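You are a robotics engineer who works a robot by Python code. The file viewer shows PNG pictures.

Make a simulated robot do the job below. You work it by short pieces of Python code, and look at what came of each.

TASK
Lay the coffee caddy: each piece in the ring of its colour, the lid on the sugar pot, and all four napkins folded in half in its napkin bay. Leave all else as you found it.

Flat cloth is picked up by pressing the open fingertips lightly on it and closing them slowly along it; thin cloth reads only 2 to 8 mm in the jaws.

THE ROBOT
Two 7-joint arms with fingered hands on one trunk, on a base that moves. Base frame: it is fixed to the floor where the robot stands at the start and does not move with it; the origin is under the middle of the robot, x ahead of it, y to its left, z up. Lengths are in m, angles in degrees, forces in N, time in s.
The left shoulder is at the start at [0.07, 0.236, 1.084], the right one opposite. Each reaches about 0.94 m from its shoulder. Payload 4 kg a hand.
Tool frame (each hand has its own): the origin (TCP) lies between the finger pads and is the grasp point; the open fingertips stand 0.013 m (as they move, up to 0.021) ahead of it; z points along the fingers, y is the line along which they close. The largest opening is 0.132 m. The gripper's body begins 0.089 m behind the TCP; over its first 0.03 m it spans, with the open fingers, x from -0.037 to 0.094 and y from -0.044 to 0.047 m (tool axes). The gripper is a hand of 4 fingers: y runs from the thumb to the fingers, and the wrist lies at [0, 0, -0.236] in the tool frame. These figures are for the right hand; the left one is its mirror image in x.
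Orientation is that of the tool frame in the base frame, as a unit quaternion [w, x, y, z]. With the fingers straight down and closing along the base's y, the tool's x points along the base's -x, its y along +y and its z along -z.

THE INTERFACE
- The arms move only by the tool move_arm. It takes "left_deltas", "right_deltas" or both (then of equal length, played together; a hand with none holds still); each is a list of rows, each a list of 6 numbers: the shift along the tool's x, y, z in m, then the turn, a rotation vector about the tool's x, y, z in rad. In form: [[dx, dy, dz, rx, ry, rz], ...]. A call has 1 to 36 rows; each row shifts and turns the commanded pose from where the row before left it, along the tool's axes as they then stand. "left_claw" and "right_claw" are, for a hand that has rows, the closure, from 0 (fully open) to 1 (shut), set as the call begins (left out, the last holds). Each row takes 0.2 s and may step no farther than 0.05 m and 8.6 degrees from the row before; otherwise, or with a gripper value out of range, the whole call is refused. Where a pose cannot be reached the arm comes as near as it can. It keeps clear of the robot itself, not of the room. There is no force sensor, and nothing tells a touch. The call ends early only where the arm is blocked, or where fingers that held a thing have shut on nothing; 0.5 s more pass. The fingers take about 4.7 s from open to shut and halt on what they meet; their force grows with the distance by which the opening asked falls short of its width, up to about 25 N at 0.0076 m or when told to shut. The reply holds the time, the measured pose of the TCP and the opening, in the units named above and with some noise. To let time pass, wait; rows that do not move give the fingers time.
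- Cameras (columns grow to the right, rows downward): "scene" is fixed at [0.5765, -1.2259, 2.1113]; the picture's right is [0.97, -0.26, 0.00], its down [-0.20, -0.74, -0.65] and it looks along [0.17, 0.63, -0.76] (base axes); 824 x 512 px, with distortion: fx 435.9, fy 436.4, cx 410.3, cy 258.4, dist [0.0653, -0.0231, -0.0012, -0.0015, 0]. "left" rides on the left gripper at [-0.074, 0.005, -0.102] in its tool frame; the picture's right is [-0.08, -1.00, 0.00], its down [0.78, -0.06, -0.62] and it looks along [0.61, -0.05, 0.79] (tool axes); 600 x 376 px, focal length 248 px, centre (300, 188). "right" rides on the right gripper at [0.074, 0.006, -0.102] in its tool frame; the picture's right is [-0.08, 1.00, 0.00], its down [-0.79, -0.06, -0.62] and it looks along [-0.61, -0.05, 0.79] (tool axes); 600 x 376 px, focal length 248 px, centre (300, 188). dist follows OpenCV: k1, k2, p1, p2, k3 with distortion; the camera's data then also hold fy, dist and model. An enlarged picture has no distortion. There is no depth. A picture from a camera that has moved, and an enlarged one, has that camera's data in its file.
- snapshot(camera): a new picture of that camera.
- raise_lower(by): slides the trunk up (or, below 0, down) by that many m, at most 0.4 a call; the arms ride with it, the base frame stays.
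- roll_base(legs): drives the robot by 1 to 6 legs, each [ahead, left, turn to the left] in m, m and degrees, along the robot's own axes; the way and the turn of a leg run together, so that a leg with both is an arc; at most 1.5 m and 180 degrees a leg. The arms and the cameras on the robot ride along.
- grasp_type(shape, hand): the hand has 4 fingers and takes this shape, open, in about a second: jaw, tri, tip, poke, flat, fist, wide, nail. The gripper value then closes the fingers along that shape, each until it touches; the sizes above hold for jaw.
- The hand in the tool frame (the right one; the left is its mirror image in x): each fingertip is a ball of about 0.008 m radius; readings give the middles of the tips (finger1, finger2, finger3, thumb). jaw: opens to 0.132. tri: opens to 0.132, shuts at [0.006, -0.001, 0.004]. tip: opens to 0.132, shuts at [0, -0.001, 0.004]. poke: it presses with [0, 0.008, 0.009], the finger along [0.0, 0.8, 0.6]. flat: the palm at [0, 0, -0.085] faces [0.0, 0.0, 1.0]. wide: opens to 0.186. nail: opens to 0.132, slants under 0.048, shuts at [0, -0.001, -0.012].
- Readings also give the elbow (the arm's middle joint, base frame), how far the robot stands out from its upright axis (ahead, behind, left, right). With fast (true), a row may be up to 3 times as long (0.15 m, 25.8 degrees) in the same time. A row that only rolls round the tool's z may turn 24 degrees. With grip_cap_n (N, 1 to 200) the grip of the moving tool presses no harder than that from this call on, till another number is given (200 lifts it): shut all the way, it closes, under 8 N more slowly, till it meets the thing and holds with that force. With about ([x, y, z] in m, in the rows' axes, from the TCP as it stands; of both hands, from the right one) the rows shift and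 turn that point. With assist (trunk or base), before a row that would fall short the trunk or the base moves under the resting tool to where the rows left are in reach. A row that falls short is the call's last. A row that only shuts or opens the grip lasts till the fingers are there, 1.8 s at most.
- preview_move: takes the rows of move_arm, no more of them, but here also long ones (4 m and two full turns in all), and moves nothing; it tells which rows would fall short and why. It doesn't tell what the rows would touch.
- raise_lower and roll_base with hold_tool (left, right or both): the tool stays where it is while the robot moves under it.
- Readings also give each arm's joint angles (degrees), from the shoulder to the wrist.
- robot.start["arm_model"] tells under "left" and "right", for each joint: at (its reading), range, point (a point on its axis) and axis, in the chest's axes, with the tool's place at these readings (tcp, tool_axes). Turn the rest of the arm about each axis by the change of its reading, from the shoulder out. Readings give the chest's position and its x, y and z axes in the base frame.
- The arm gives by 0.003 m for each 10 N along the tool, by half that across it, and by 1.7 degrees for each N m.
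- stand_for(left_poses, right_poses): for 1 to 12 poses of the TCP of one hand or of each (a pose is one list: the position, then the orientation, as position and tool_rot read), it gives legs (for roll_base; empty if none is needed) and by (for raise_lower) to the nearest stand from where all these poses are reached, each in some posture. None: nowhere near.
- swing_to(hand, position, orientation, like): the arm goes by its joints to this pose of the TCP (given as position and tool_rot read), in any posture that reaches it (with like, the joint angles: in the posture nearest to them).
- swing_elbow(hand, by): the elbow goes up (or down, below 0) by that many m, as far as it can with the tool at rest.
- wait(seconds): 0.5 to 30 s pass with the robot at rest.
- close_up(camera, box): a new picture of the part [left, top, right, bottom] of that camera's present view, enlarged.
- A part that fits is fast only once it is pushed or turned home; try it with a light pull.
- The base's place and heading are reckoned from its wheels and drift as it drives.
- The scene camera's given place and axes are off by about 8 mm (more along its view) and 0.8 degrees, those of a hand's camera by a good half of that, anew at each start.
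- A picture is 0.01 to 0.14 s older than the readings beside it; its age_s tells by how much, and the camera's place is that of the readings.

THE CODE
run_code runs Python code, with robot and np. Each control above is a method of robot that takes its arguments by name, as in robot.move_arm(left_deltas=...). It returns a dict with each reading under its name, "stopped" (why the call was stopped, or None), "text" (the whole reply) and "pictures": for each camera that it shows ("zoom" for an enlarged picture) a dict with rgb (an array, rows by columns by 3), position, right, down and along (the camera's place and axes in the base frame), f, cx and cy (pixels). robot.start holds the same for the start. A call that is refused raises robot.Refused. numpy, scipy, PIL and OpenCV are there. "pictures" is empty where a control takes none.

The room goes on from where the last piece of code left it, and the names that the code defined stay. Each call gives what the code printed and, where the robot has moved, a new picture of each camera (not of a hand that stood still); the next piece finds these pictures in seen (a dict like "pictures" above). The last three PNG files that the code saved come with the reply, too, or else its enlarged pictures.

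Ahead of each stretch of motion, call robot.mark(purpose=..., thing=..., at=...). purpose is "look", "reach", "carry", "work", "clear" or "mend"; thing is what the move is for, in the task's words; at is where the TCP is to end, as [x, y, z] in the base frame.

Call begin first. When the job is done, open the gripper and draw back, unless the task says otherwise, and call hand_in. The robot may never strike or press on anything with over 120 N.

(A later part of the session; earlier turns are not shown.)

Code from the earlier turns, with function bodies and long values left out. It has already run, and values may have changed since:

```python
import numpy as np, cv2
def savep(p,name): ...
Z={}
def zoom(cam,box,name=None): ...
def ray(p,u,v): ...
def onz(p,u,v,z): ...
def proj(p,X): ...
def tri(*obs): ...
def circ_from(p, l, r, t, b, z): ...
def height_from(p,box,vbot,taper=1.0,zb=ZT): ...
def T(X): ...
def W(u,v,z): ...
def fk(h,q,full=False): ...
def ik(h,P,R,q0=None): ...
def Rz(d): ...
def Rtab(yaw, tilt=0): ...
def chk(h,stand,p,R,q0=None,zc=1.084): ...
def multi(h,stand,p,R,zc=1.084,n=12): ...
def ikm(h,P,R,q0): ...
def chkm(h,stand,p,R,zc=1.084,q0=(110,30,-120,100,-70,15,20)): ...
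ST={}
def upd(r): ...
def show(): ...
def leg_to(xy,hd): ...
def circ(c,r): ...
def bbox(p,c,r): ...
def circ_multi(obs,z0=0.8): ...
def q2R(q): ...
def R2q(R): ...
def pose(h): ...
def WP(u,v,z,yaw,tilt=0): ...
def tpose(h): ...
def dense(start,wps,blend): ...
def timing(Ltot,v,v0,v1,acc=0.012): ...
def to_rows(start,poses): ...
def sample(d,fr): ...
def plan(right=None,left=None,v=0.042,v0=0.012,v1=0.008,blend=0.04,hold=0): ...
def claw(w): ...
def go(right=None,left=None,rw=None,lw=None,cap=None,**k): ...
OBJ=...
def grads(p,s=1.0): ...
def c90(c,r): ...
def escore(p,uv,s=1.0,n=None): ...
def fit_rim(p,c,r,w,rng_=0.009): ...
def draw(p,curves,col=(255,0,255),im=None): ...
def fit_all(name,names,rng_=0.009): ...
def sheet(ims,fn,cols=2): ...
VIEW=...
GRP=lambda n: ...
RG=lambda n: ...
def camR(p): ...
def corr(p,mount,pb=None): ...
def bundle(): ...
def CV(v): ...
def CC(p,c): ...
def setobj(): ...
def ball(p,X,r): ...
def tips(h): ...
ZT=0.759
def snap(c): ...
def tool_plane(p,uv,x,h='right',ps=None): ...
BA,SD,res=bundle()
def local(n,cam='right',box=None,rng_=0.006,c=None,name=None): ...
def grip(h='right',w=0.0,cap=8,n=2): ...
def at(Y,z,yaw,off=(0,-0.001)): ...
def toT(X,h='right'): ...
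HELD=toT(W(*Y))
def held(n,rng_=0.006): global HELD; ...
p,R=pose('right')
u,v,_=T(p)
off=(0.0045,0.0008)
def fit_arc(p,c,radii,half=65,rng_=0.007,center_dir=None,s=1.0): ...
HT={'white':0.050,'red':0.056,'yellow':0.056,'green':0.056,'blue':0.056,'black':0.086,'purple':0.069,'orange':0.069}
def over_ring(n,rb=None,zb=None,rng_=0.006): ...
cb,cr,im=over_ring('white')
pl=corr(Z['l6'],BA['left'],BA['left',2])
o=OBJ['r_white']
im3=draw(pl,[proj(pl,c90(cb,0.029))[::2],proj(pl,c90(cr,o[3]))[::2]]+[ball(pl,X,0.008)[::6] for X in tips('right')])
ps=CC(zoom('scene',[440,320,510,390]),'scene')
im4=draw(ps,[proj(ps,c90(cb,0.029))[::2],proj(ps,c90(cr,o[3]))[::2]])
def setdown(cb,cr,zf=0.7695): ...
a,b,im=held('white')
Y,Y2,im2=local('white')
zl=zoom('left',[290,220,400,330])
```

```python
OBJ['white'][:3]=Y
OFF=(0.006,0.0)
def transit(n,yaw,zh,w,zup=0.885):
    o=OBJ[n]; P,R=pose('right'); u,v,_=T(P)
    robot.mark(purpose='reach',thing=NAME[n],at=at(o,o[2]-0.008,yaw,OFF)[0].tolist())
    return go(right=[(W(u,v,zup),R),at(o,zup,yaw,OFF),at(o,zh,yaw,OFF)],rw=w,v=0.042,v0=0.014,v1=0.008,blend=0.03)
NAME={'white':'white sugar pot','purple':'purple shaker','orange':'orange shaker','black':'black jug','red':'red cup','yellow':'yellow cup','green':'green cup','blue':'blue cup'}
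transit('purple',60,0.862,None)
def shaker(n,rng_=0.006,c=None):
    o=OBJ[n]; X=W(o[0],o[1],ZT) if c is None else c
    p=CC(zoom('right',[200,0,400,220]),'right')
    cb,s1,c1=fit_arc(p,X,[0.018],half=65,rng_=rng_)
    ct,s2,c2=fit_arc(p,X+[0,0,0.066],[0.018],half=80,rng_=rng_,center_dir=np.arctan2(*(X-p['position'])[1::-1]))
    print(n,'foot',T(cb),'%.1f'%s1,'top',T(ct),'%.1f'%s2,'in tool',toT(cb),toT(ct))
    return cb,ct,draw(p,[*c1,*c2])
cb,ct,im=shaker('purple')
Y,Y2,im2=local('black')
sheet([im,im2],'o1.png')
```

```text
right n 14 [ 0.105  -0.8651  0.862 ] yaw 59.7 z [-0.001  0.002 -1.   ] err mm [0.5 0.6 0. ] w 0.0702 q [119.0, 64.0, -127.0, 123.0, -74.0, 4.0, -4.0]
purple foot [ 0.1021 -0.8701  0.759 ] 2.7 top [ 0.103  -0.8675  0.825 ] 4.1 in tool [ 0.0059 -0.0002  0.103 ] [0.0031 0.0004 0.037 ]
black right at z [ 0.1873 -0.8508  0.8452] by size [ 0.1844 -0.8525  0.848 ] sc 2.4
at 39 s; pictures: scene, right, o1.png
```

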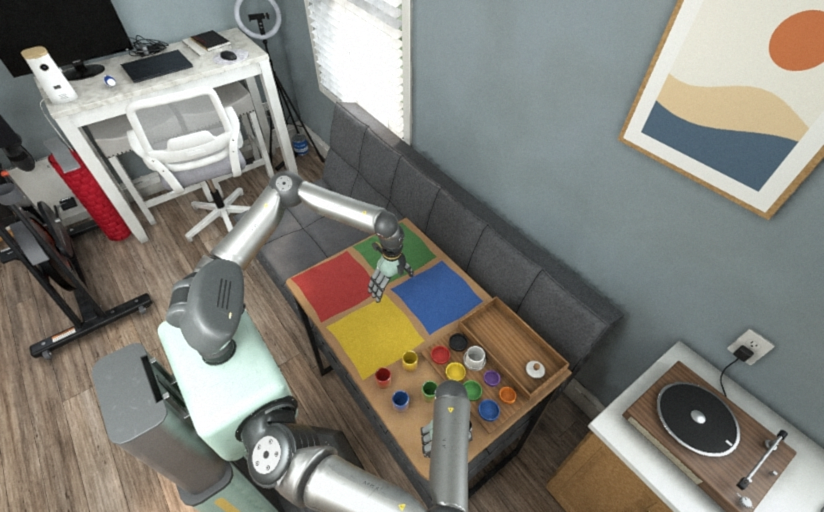

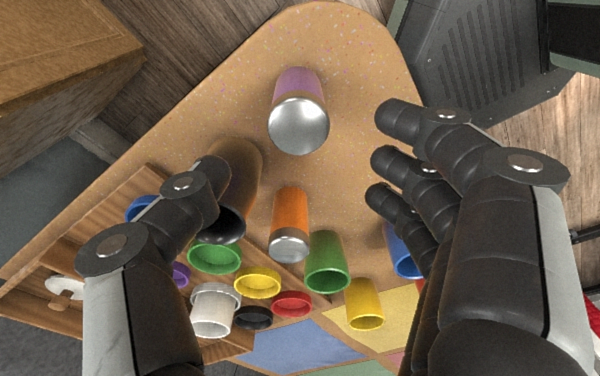

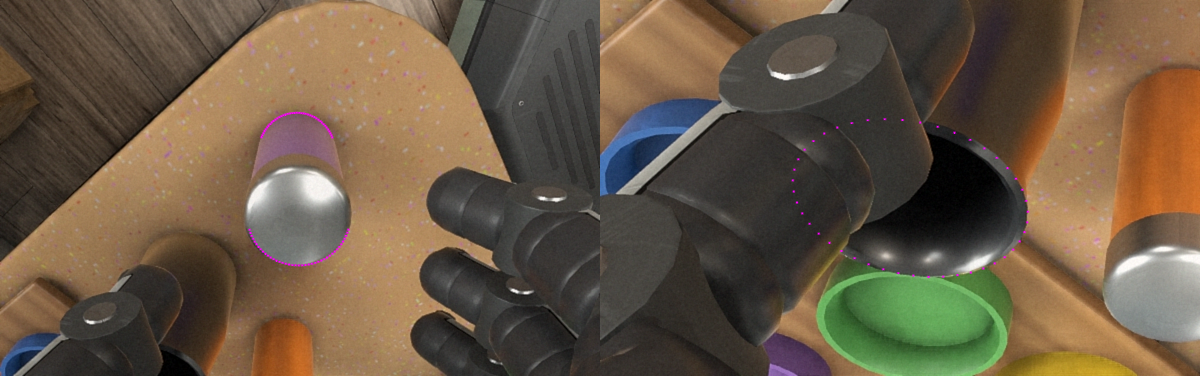

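```python
OBJ['purple'][:2]=T(cb)[:2]; HT['purple']=HT['orange']=0.071
def shaker(n,rng_=0.006,c=None):
    o=OBJ[n]; X=W(o[0],o[1],ZT) if c is None else c
    p=CC(zoom('right',[200,0,400,220]),'right')
    cb,s1,c1=fit_arc(p,X,[0.018],half=65,rng_=rng_)
    ct,s2,c2=fit_arc(p,X+[0,0,0.071],[0.018],half=80,rng_=rng_,center_dir=np.arctan2(*(X-p['position'])[1::-1]))
    print(n,'foot',T(cb),'%.1f'%s1,'top',T(ct),'%.1f'%s2,'in tool',toT(cb),toT(ct))
    return cb,ct,draw(p,[*c1,*c2])
go(right=[at(T(cb),0.818,60,(0.005,0))],rw=0.048,v=0.012,cap=8)
grip(w=0.029,cap=5,n=1)
cb,ct,im=shaker('purple',0.008)
sheet([im],'o1.png')
```

```text
right n 5 [ 0.1048 -0.8657  0.818 ] yaw 60.2 z [-0.001  0.004 -1.   ] err mm [ 0.3 -0.   0. ] w 0.0472 q [112.0, 63.0, -129.0, 121.0, -69.0, -1.0, -7.0]
right w 0.0296 [[0.0229, 0.0217, 0.0051], [0.0, 0.0254, 0.0062], [-0.0233, 0.0222, 0.0049], [0.0005, -0.0233, 0.0044]] [ 0.1048 -0.8657  0.8181] yaw 60.2 z [-0.001  0.004 -1.   ] t 41.9
purple foot [ 0.101  -0.8702  0.759 ] 3.1 top [ 0.1005 -0.87    0.83  ] 4.0 in tool [0.0059 0.0009 0.0591] [ 0.0058  0.0016 -0.0119]
at 42 s; pictures: scene, right, o1.png
```

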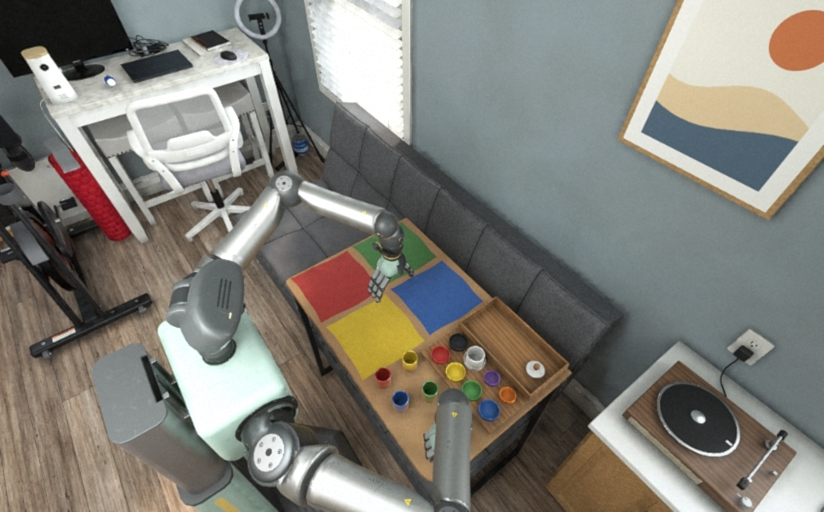

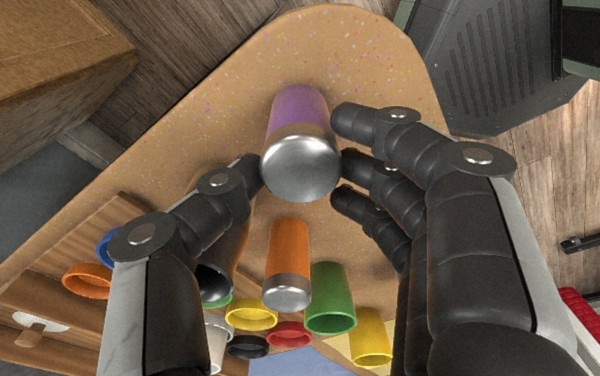

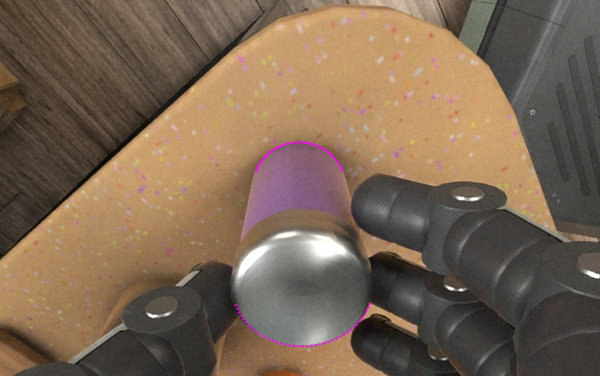

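```python
grip(w=0.022,cap=5,n=1)
cb,ct,im=shaker('purple',0.008)
FOOT=toT(cb); HELD=FOOT-[0,0,0.071]
def carry(n,yaw,zc=0.852,via=None):
    """zc: height of the foot on the way"""
    o=OBJ['r_'+n]; P,R=pose('right'); u,v,_=T(P); dz=FOOT[2]
    robot.mark(purpose='carry',thing=NAME[n],at=at(o,0.7695+dz,yaw,FOOT[:2])[0].tolist())
    w=[(W(u,v,zc+dz),R)]+(via or [])+[at(o,zc+dz,yaw,FOOT[:2]),at(o,0.791+dz,yaw,FOOT[:2])]
    return go(right=w,v=0.036,v0=0.007,v1=0.006,blend=0.025)
if abs(FOOT[0]-0.006)<0.004:
    carry('purple',84,0.858)
    cb,cr,im2=over_ring('purple',rng_=0.009)
    zl=zoom('left',[290,250,400,350])
    sheet([im,im2,zl['rgb']],'o1.png')
```

```text
right w 0.0293 [[0.0231, 0.0209, 0.005], [0.0, 0.024, 0.0059], [-0.0228, 0.0211, 0.0051], [0.0001, -0.0237, 0.0025]] [ 0.1047 -0.8657  0.818 ] yaw 60.2 z [-0.001  0.004 -1.   ] t 42.3
purple foot [ 0.1007 -0.8701  0.759 ] 2.9 top [ 0.1002 -0.8701  0.83  ] 4.2 in tool [0.0059 0.001  0.059 ] [ 0.0061  0.0017 -0.012 ]
right n 17 [ 0.3793 -0.7716  0.8497] yaw 84.2 z [ 0.001 -0.006 -1.   ] err mm [-0.4  0.1 -0.3] w 0.0277 q [101.0, 15.0, -130.0, 49.0, -67.0, 31.0, -47.0]
purple foot [ 0.3787 -0.7773  0.7907] 5.7 in tool [0.0054 0.0001 0.059 ] ring [ 0.3763 -0.7772  0.7816] 4.1 map [ 0.3781 -0.7775] ring-foot mm [-2.4  0.2 -9.2]
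at 47 s; pictures: scene, right, o1.png
```

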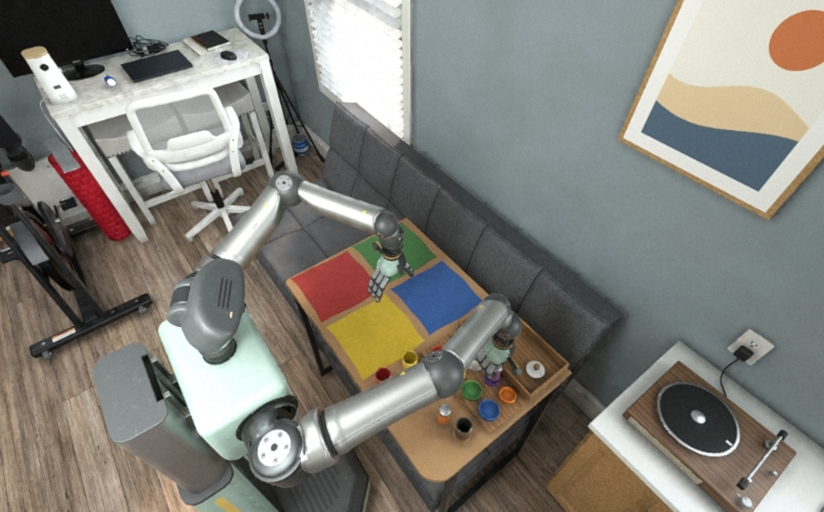

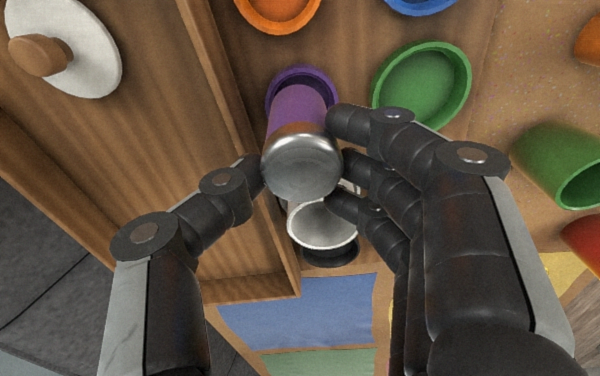

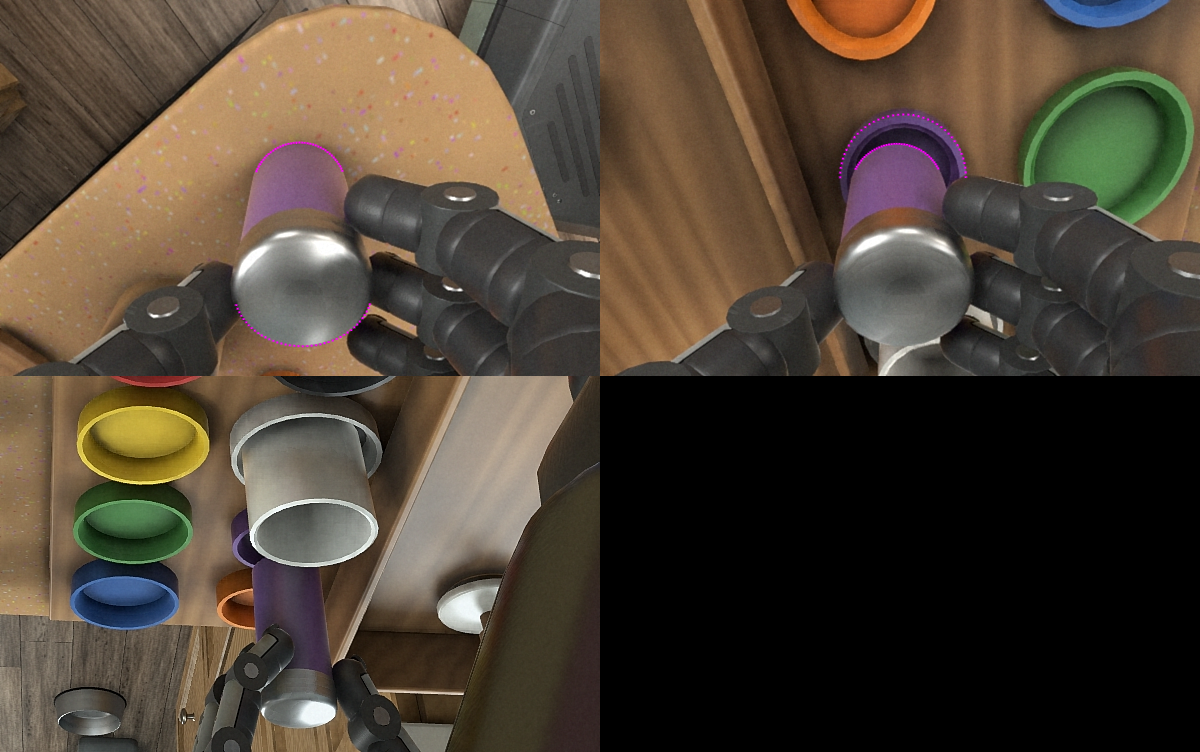

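```python
setdown(cb,cr)
robot.mark(purpose='clear',thing='purple shaker',at=(pose('right')[0]+[0,0,0.05]).tolist())
grip(w=0.054,cap=8,n=1)
p1=snap('right')
OBJ['purple'][:3]=[*T(cr)[:2],0.84]
transit('orange',85,0.868,None)
cb,ct,im=shaker('orange')
zl=zoom('left',[290,250,400,350])
sheet([p1['rgb'],im,zl['rgb']],'o1.png')
```

```text
right n 4 [ 0.3769 -0.7711  0.8288] yaw 84.3 z [ 0.001 -0.006 -1.   ] err mm [-0.   0.3  0.3] w 0.0277 q [99.0, 15.0, -129.0, 50.0, -66.0, 30.0, -47.0]
right w 0.053 [[0.0233, 0.035, 0.0046], [-0.0006, 0.0352, 0.005], [-0.0234, 0.0348, 0.0054], [0.0002, -0.0361, 0.0043]] [ 0.3768 -0.7713  0.8293] yaw 84.2 z [ 0.001 -0.006 -1.   ] t 49.4
right n 11 [ 0.1748 -0.7763  0.8676] yaw 84.8 z [ 0.001 -0.002 -1.   ] err mm [-0.3  0.5 -0.4] w 0.0534 q [112.0, 45.0, -121.0, 112.0, -71.0, 9.0, -21.0]
orange foot [ 0.1736 -0.7819  0.759 ] 2.9 top [ 0.173  -0.7827  0.83  ] 3.9 in tool [0.0055 0.0008 0.1086] [0.0065 0.0012 0.0376]
at 53 s; pictures: scene, right, o1.png
```

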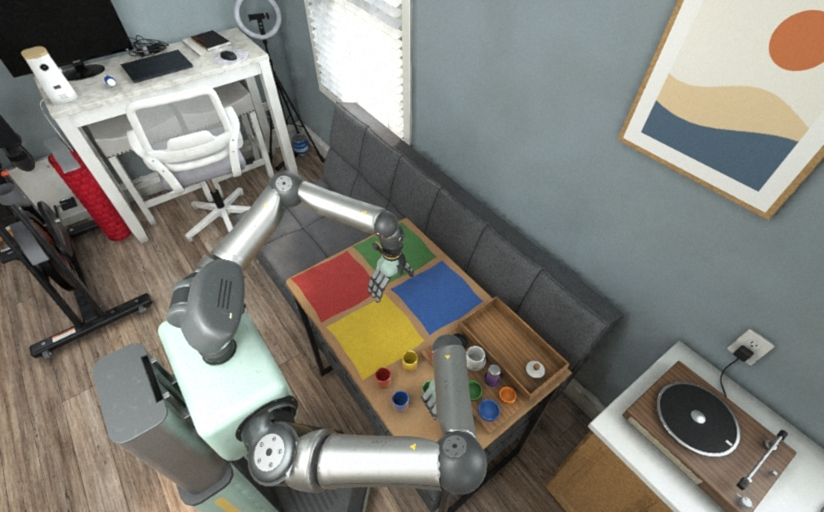

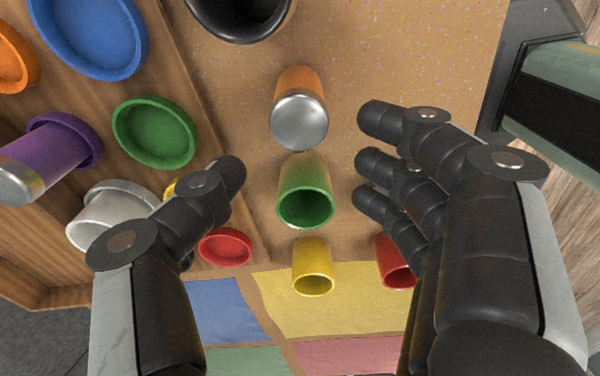

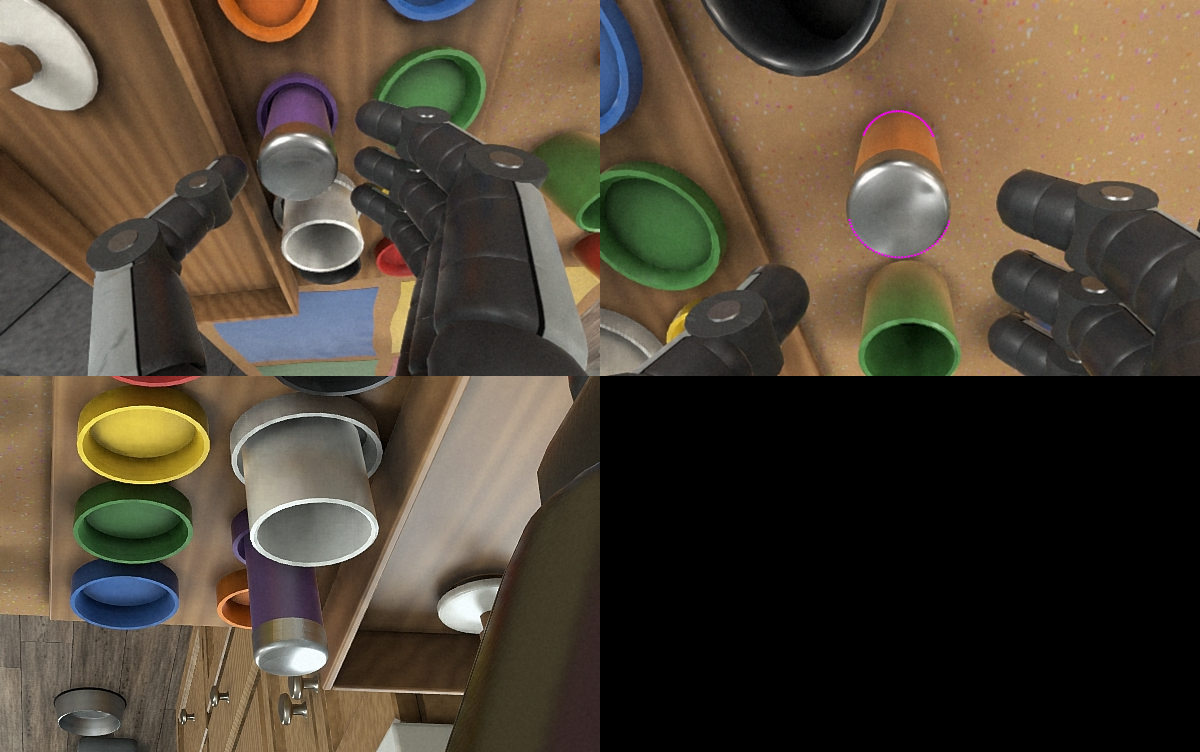

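```python
OBJ['orange'][:2]=T(cb)[:2]
go(right=[at(T(cb),0.818,85,(0.005,0.0005))],rw=0.046,v=0.014,cap=8)
grip(w=0.022,cap=5,n=1)
cb,ct,im=shaker('orange',0.008)
FOOT=toT(cb); HELD=FOOT-[0,0,0.071]
if abs(FOOT[0]-0.006)<0.004 and ST['right_width']>0.024:
    carry('orange',84,0.822)
    cb,cr,im2=over_ring('orange',rng_=0.009)
    sheet([im,im2],'o1.png')
```

```text
right n 5 [ 0.175  -0.7767  0.8172] yaw 85.3 z [-0.003  0.001 -1.   ] err mm [ 0.4  0.3 -0.8] w 0.046 q [106.0, 44.0, -122.0, 110.0, -67.0, 4.0, -23.0]
right w 0.0277 [[0.0224, 0.0203, 0.0056], [-0.0003, 0.0238, 0.0066], [-0.0229, 0.0203, 0.0047], [-0.0002, -0.0238, 0.0038]] [ 0.1751 -0.7766  0.8174] yaw 85.3 z [-0.003  0.001 -1.   ] t 55.3
orange foot [ 0.1738 -0.782   0.759 ] 3.0 top [ 0.1731 -0.7825  0.83  ] 4.8 in tool [0.0055 0.0007 0.0584] [ 0.006   0.0016 -0.0126]
right n 13 [ 0.3805 -0.8423  0.8503] yaw 83.8 z [ 0.  0. -1.] err mm [-0.4 -0.6  0.9] w 0.0265 q [100.0, 19.0, -131.0, 45.0, -69.0, 33.0, -56.0]
orange foot [ 0.38   -0.8485  0.7919] 6.5 in tool [ 0.0062 -0.0002  0.0584] ring [ 0.3779 -0.8461  0.7816] 4.2 map [ 0.3796 -0.847 ] ring-foot mm [ -2.2   2.4 -10.3]
at 59 s; pictures: scene, right, o1.png
```

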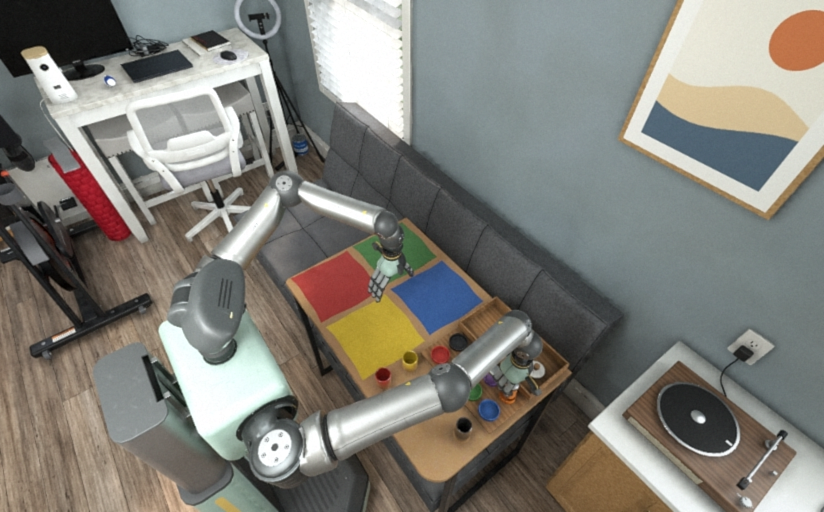

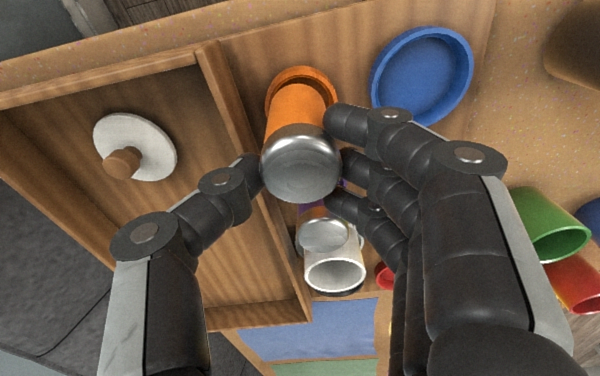

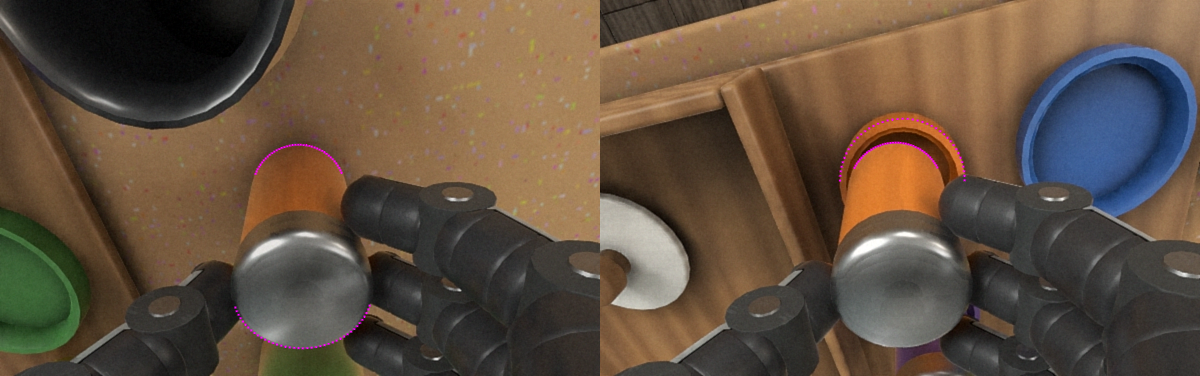

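```python
zoom('right',[70,90,200,200],'r7_lid'); 
setdown(cb,cr)
robot.mark(purpose='clear',thing='orange shaker',at=(pose('right')[0]+[0,0,0.05]).tolist())
grip(w=0.060,cap=8,n=1)
p1=snap('right'); zoom('right',[50,90,200,220],'r8_lid')
OBJ['orange'][:3]=[*T(cr)[:2],0.84]
transit('black',70,0.882,None,zup=0.892)
Y,Y2,im=local('black')
p=CC(zoom('right',[200,0,400,220]),'right')
im2=draw(p,[proj(p,c90(W(Y[0],Y[1],ZT),0.0255))[::2]])
zl=zoom('left',[190,250,340,376])
sheet([p1['rgb'],im,im2,zl['rgb'],Z['r7_lid']['rgb'],Z['r8_lid']['rgb']],'o1.png')
```

```text
right n 4 [ 0.3778 -0.8409  0.8275] yaw 83.8 z [-0.002 -0.001 -1.   ] err mm [-0.5 -1.  -0.4] w 0.0265 q [98.0, 20.0, -130.0, 45.0, -67.0, 31.0, -55.0]
right w 0.0593 [[0.0229, 0.0379, 0.0055], [0.0007, 0.0384, 0.005], [-0.0221, 0.0384, 0.0049], [-0.0005, -0.0392, 0.0038]] [ 0.378  -0.8409  0.828 ] yaw 83.8 z [ 0.  0. -1.] t 61.7
right n 10 [ 0.1884 -0.8472  0.8813] yaw 70.1 z [ 0.006  0.005 -1.   ] err mm [-0.5  0.3 -0.7] w 0.0597 q [114.0, 53.0, -120.0, 107.0, -75.0, 10.0, -19.0]
black right at z [ 0.1861 -0.852   0.8452] by size [ 0.1861 -0.8521  0.8454] sc 3.7
at 64 s; pictures: scene, right, r7_lid.png, r8_lid.png, o1.png
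```

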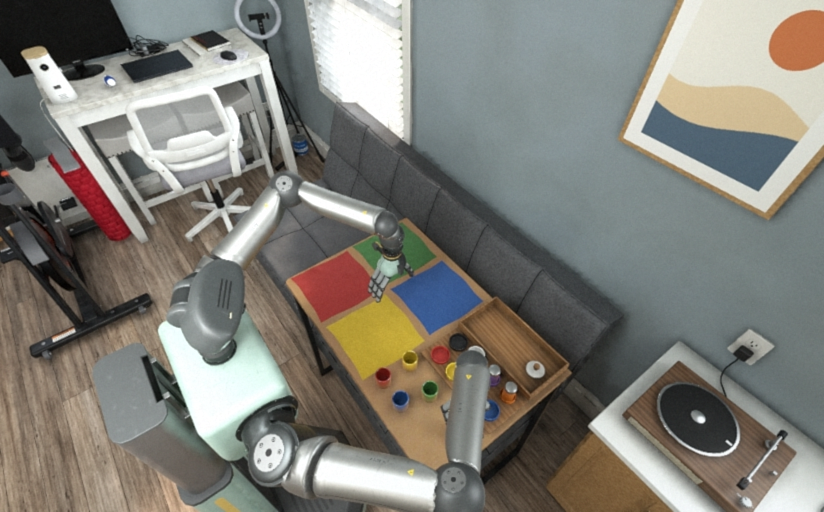

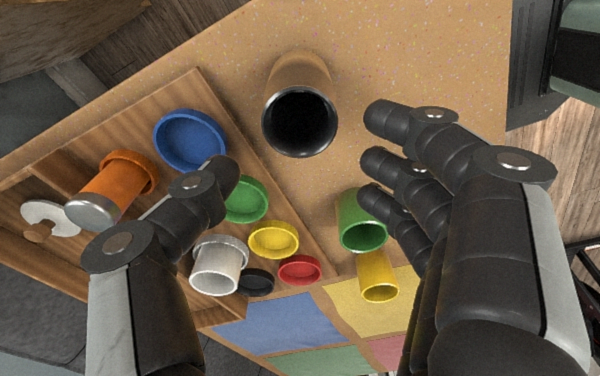

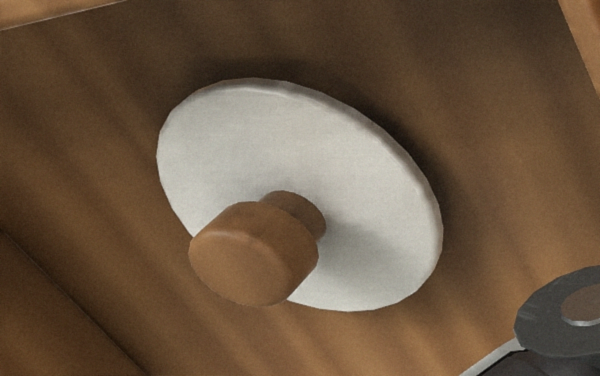

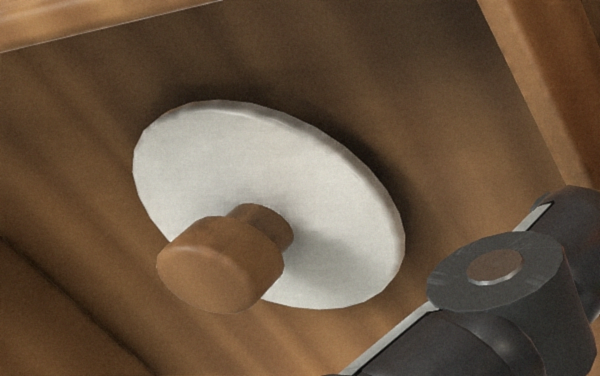

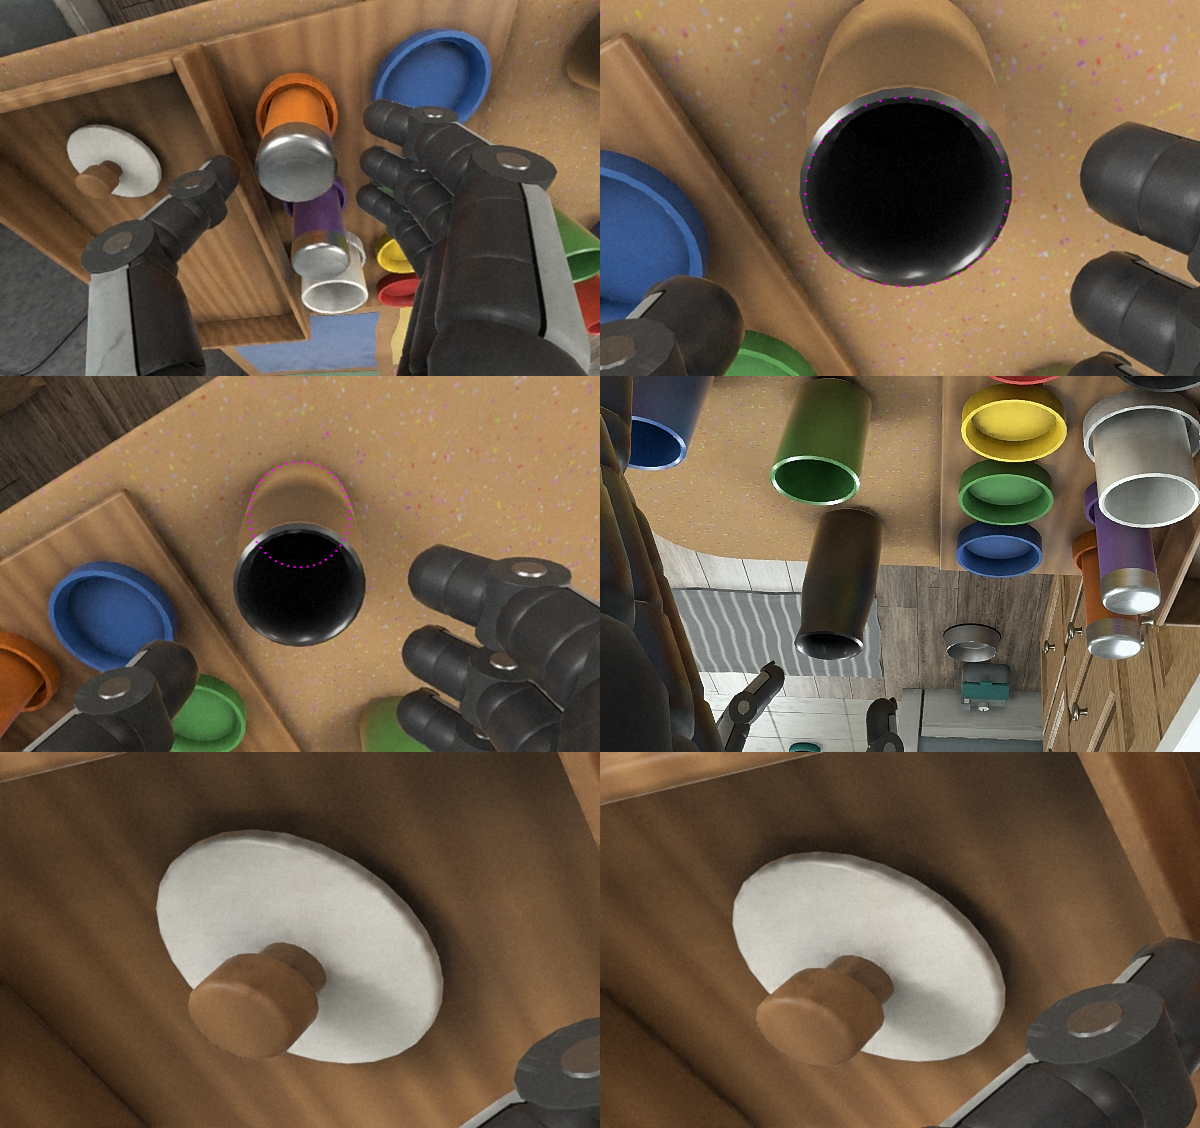

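```python
OBJ['black'][:2]=[0.1859,-0.8526]; OBJ['black'][3]=0.023
go(right=[at(OBJ['black'],0.835,70,(0.005,0.0))],v=0.014)
grip(w=0.029,cap=5,n=1)
Y,Y2,im=local('black')
p=CC(zoom('right',[200,0,400,220]),'right')
cb,s1,c1=fit_arc(p,W(Y[0],Y[1],ZT),[0.0255],half=60,rng_=0.005); print('rim',toT(W(*Y)),'foot',toT(cb),s1)
zl=zoom('left',[190,250,340,376])
sheet([im,draw(p,c1),zl['rgb']],'o1.png')
```

```text
right n 4 [ 0.1882 -0.8479  0.8351] yaw 69.9 z [-0.004 -0.002 -1.   ] err mm [0.6 0.  0.1] w 0.0597 q [109.0, 52.0, -123.0, 105.0, -70.0, 6.0, -19.0]
right w 0.0378 [[0.0232, 0.0257, 0.0049], [-0.0003, 0.0277, 0.0056], [-0.0221, 0.0266, 0.0049], [0.0002, -0.027, 0.003]] [ 0.1882 -0.848   0.835 ] yaw 69.9 z [-0.004 -0.002 -1.   ] t 67.4
black right at z [ 0.1848 -0.8526  0.8452] by size [ 0.1848 -0.8527  0.8454] sc 4.0
rim [ 0.0055  0.0017 -0.0102] foot [0.0045 0.0007 0.076 ] 2.64753668852133
at 67 s; pictures: scene, right, o1.png
```

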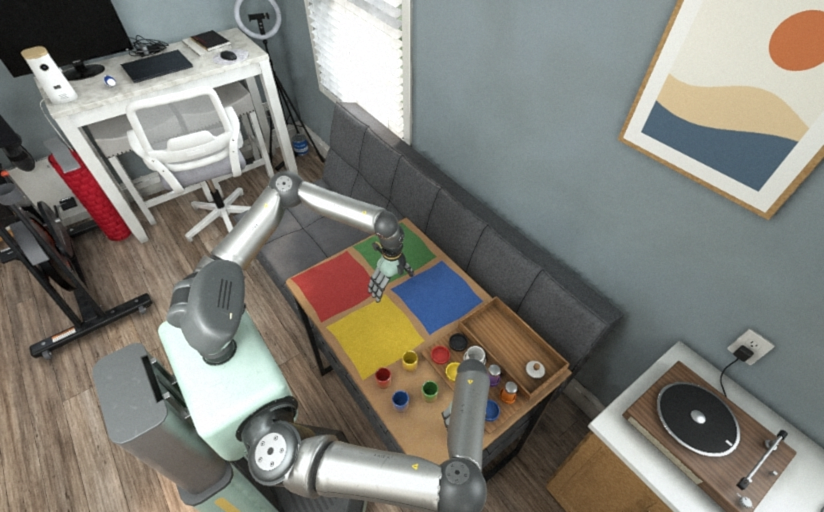

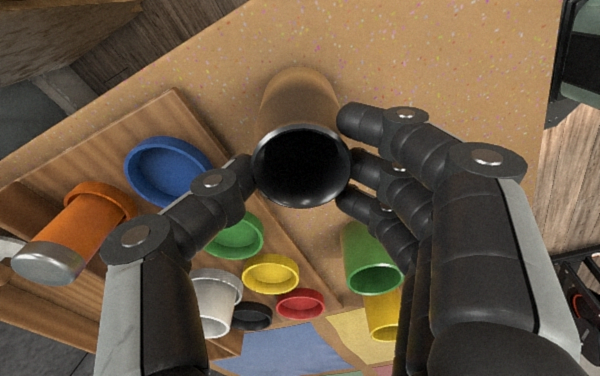

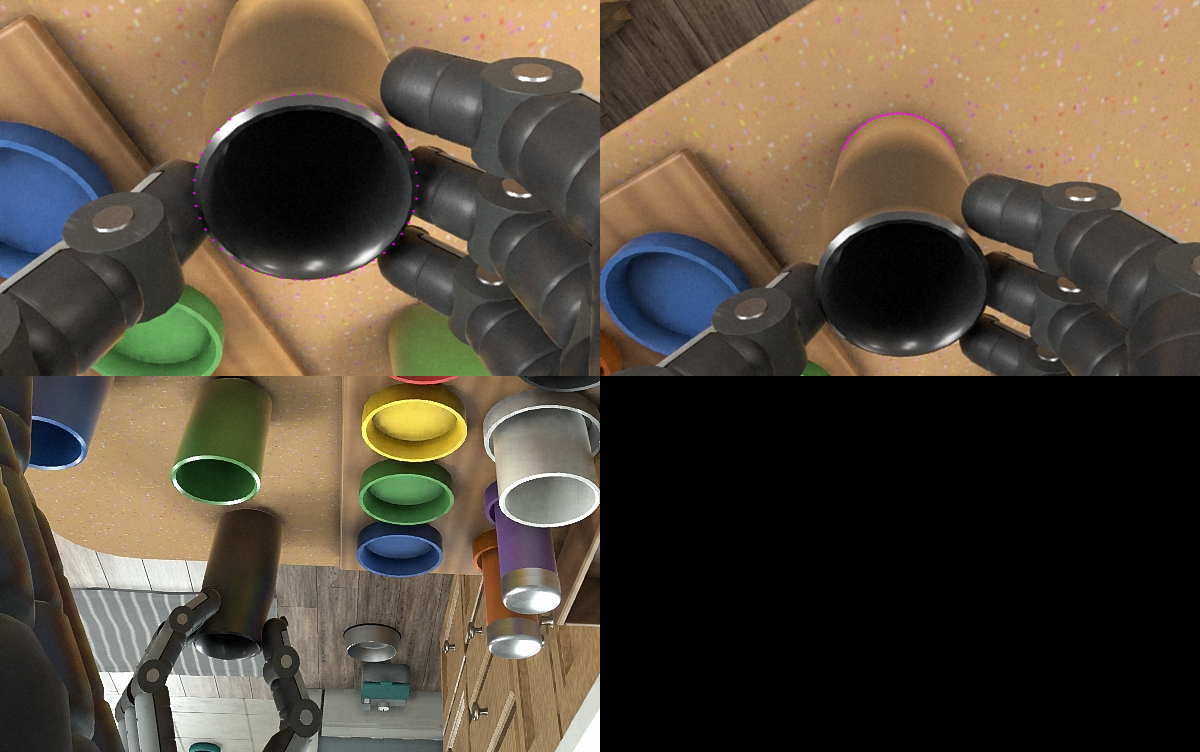

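```python
FOOT=toT(cb); HELD=toT(W(*Y))
carry('black',55,0.840)
cb,cr,im2=over_ring('black',rb=0.0255,rng_=0.010)
pl=corr(zoom('left',[300,200,410,310]),BA['left'],BA['left',2])
im3=draw(pl,[proj(pl,c90(cb,0.0255))[::2],proj(pl,c90(cr,0.033))[::2]])
sheet([im2,im3],'o1.png')
```

```text
right n 16 [ 0.379  -0.6102  0.8667] yaw 55.3 z [ 0.003 -0.001 -1.   ] err mm [ 0.6 -0.1 -0.3] w 0.0371 q [99.0, -5.0, -127.0, 37.0, -73.0, 35.0, -12.0]
black foot [ 0.3691 -0.6173  0.7909] 4.0 in tool [0.0115 0.0043 0.0758] ring [ 0.3741 -0.6132  0.7816] 4.1 map [ 0.3753 -0.6134] ring-foot mm [ 4.9  4.1 -9.3]
at 72 s; pictures: scene, right, o1.png
```

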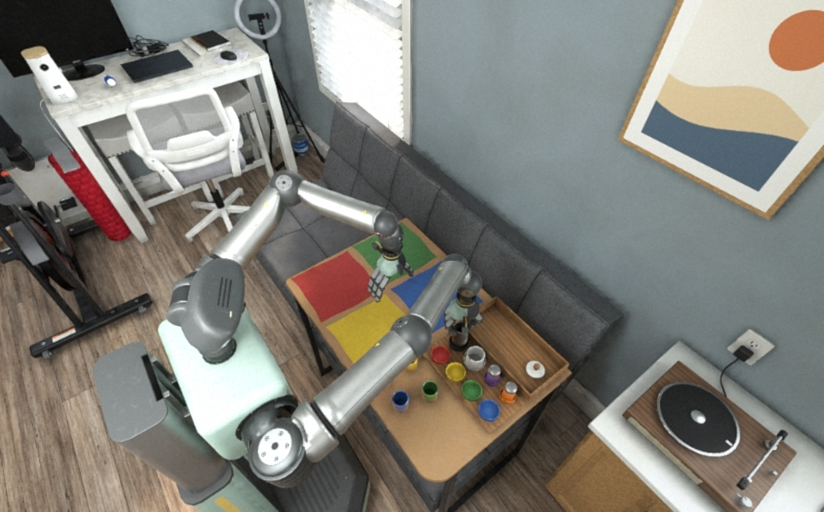

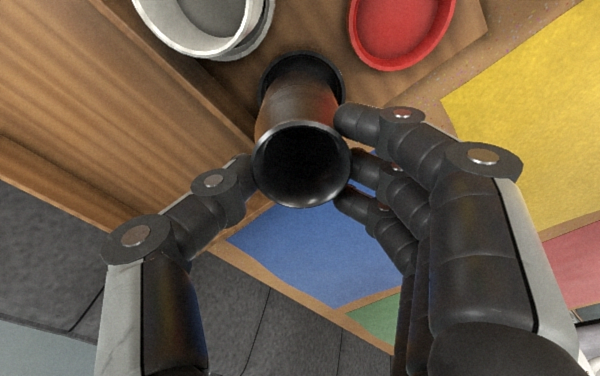

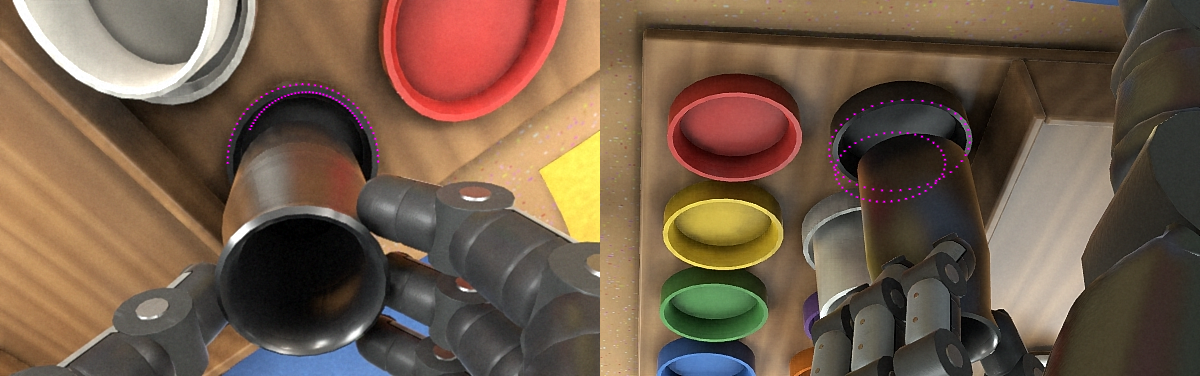

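```python
P,R=pose('right')
p=CC(zoom('right',[250,40,350,130]),'right')
def bright(p,g=0.5):
    q={k:v for k,v in p.items() if not k.startswith('_')}; q['rgb']=(255*(np.asarray(p['rgb'])/255.)**g).astype(np.uint8); return q
p=bright(p); pl=bright(corr(zoom('left',[325,210,395,280]),BA['left'],BA['left',2]))
g0=P+R@np.array([0.0025,0.0005,0.076])
cb1,s1,c1=fit_arc(p,g0,[0.0255],half=60,rng_=0.003,s=2.0)
cb2,s2,c2=fit_arc(pl,g0,[0.0255],half=80,rng_=0.005,s=2.0)
cr2,s3,c3=fit_arc(pl,cr,[0.033,0.030],half=100,rng_=0.003)
print(T(cb1),toT(cb1),s1,T(cb2),s2,'ring',T(cr),T(cr2))
sheet([draw(p,c1),draw(pl,[*c2,c3[0]])],'o1.png')
```

```text
[ 0.3778 -0.6117  0.7907] [0.002  0.0004 0.076 ] 1.8152485063392763 [ 0.3795 -0.6171  0.7907] 4.135823730972427 ring [ 0.3741 -0.6132  0.7816] [ 0.3753 -0.6128  0.7816]
at 72 s; pictures: o1.png
```

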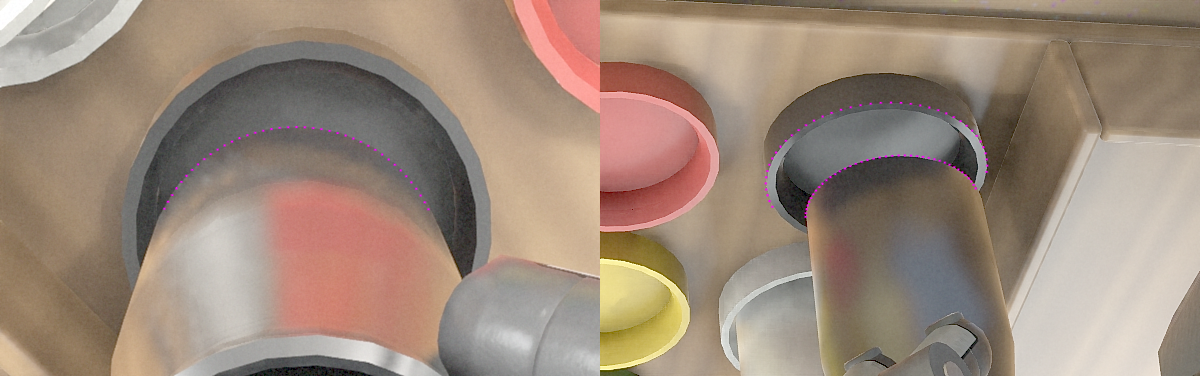

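```python
cb=cb1.copy(); cr_=cb+W(-0.004,-0.001,0)-W(0,0,0)
setdown(cb,cr_,zf=0.769)
robot.mark(purpose='clear',thing='black jug',at=(pose('right')[0]+[0,0,0.05]).tolist())
grip(w=0.066,cap=8,n=1)
p1=snap('right')
OBJ['black'][:3]=[*T(cr)[:2],0.855]
transit('green',88,0.856,0.070,zup=0.895)
Y,Y2,im=local('green')
zl=zoom('left',[280,210,420,350])
sheet([p1['rgb'],im,zl['rgb']],'o1.png')
```

```text
right n 4 [ 0.3744 -0.6116  0.8452] yaw 55.3 z [ 0.003 -0.001 -1.   ] err mm [-0.6 -0.4  0.2] w 0.0371 q [97.0, -3.0, -125.0, 39.0, -71.0, 32.0, -10.0]
right w 0.0644 [[0.0233, 0.0417, 0.0044], [0.0005, 0.0411, 0.0049], [-0.0231, 0.0396, 0.0049], [0.0002, -0.0419, 0.0026]] [ 0.3742 -0.6117  0.845 ] yaw 55.3 z [ 0.003 -0.001 -1.   ] t 74.5
right n 11 [ 0.1837 -0.6926  0.8563] yaw 87.6 z [-0.006 -0.002 -1.   ] err mm [0.  1.8 0.3] w 0.0686 q [109.0, 32.0, -118.0, 109.0, -68.0, 10.0, -14.0]
green right at z [ 0.1821 -0.7002  0.8154] by size [ 0.182  -0.7014  0.8181] sc 4.3
at 78 s; pictures: scene, right, o1.png
```

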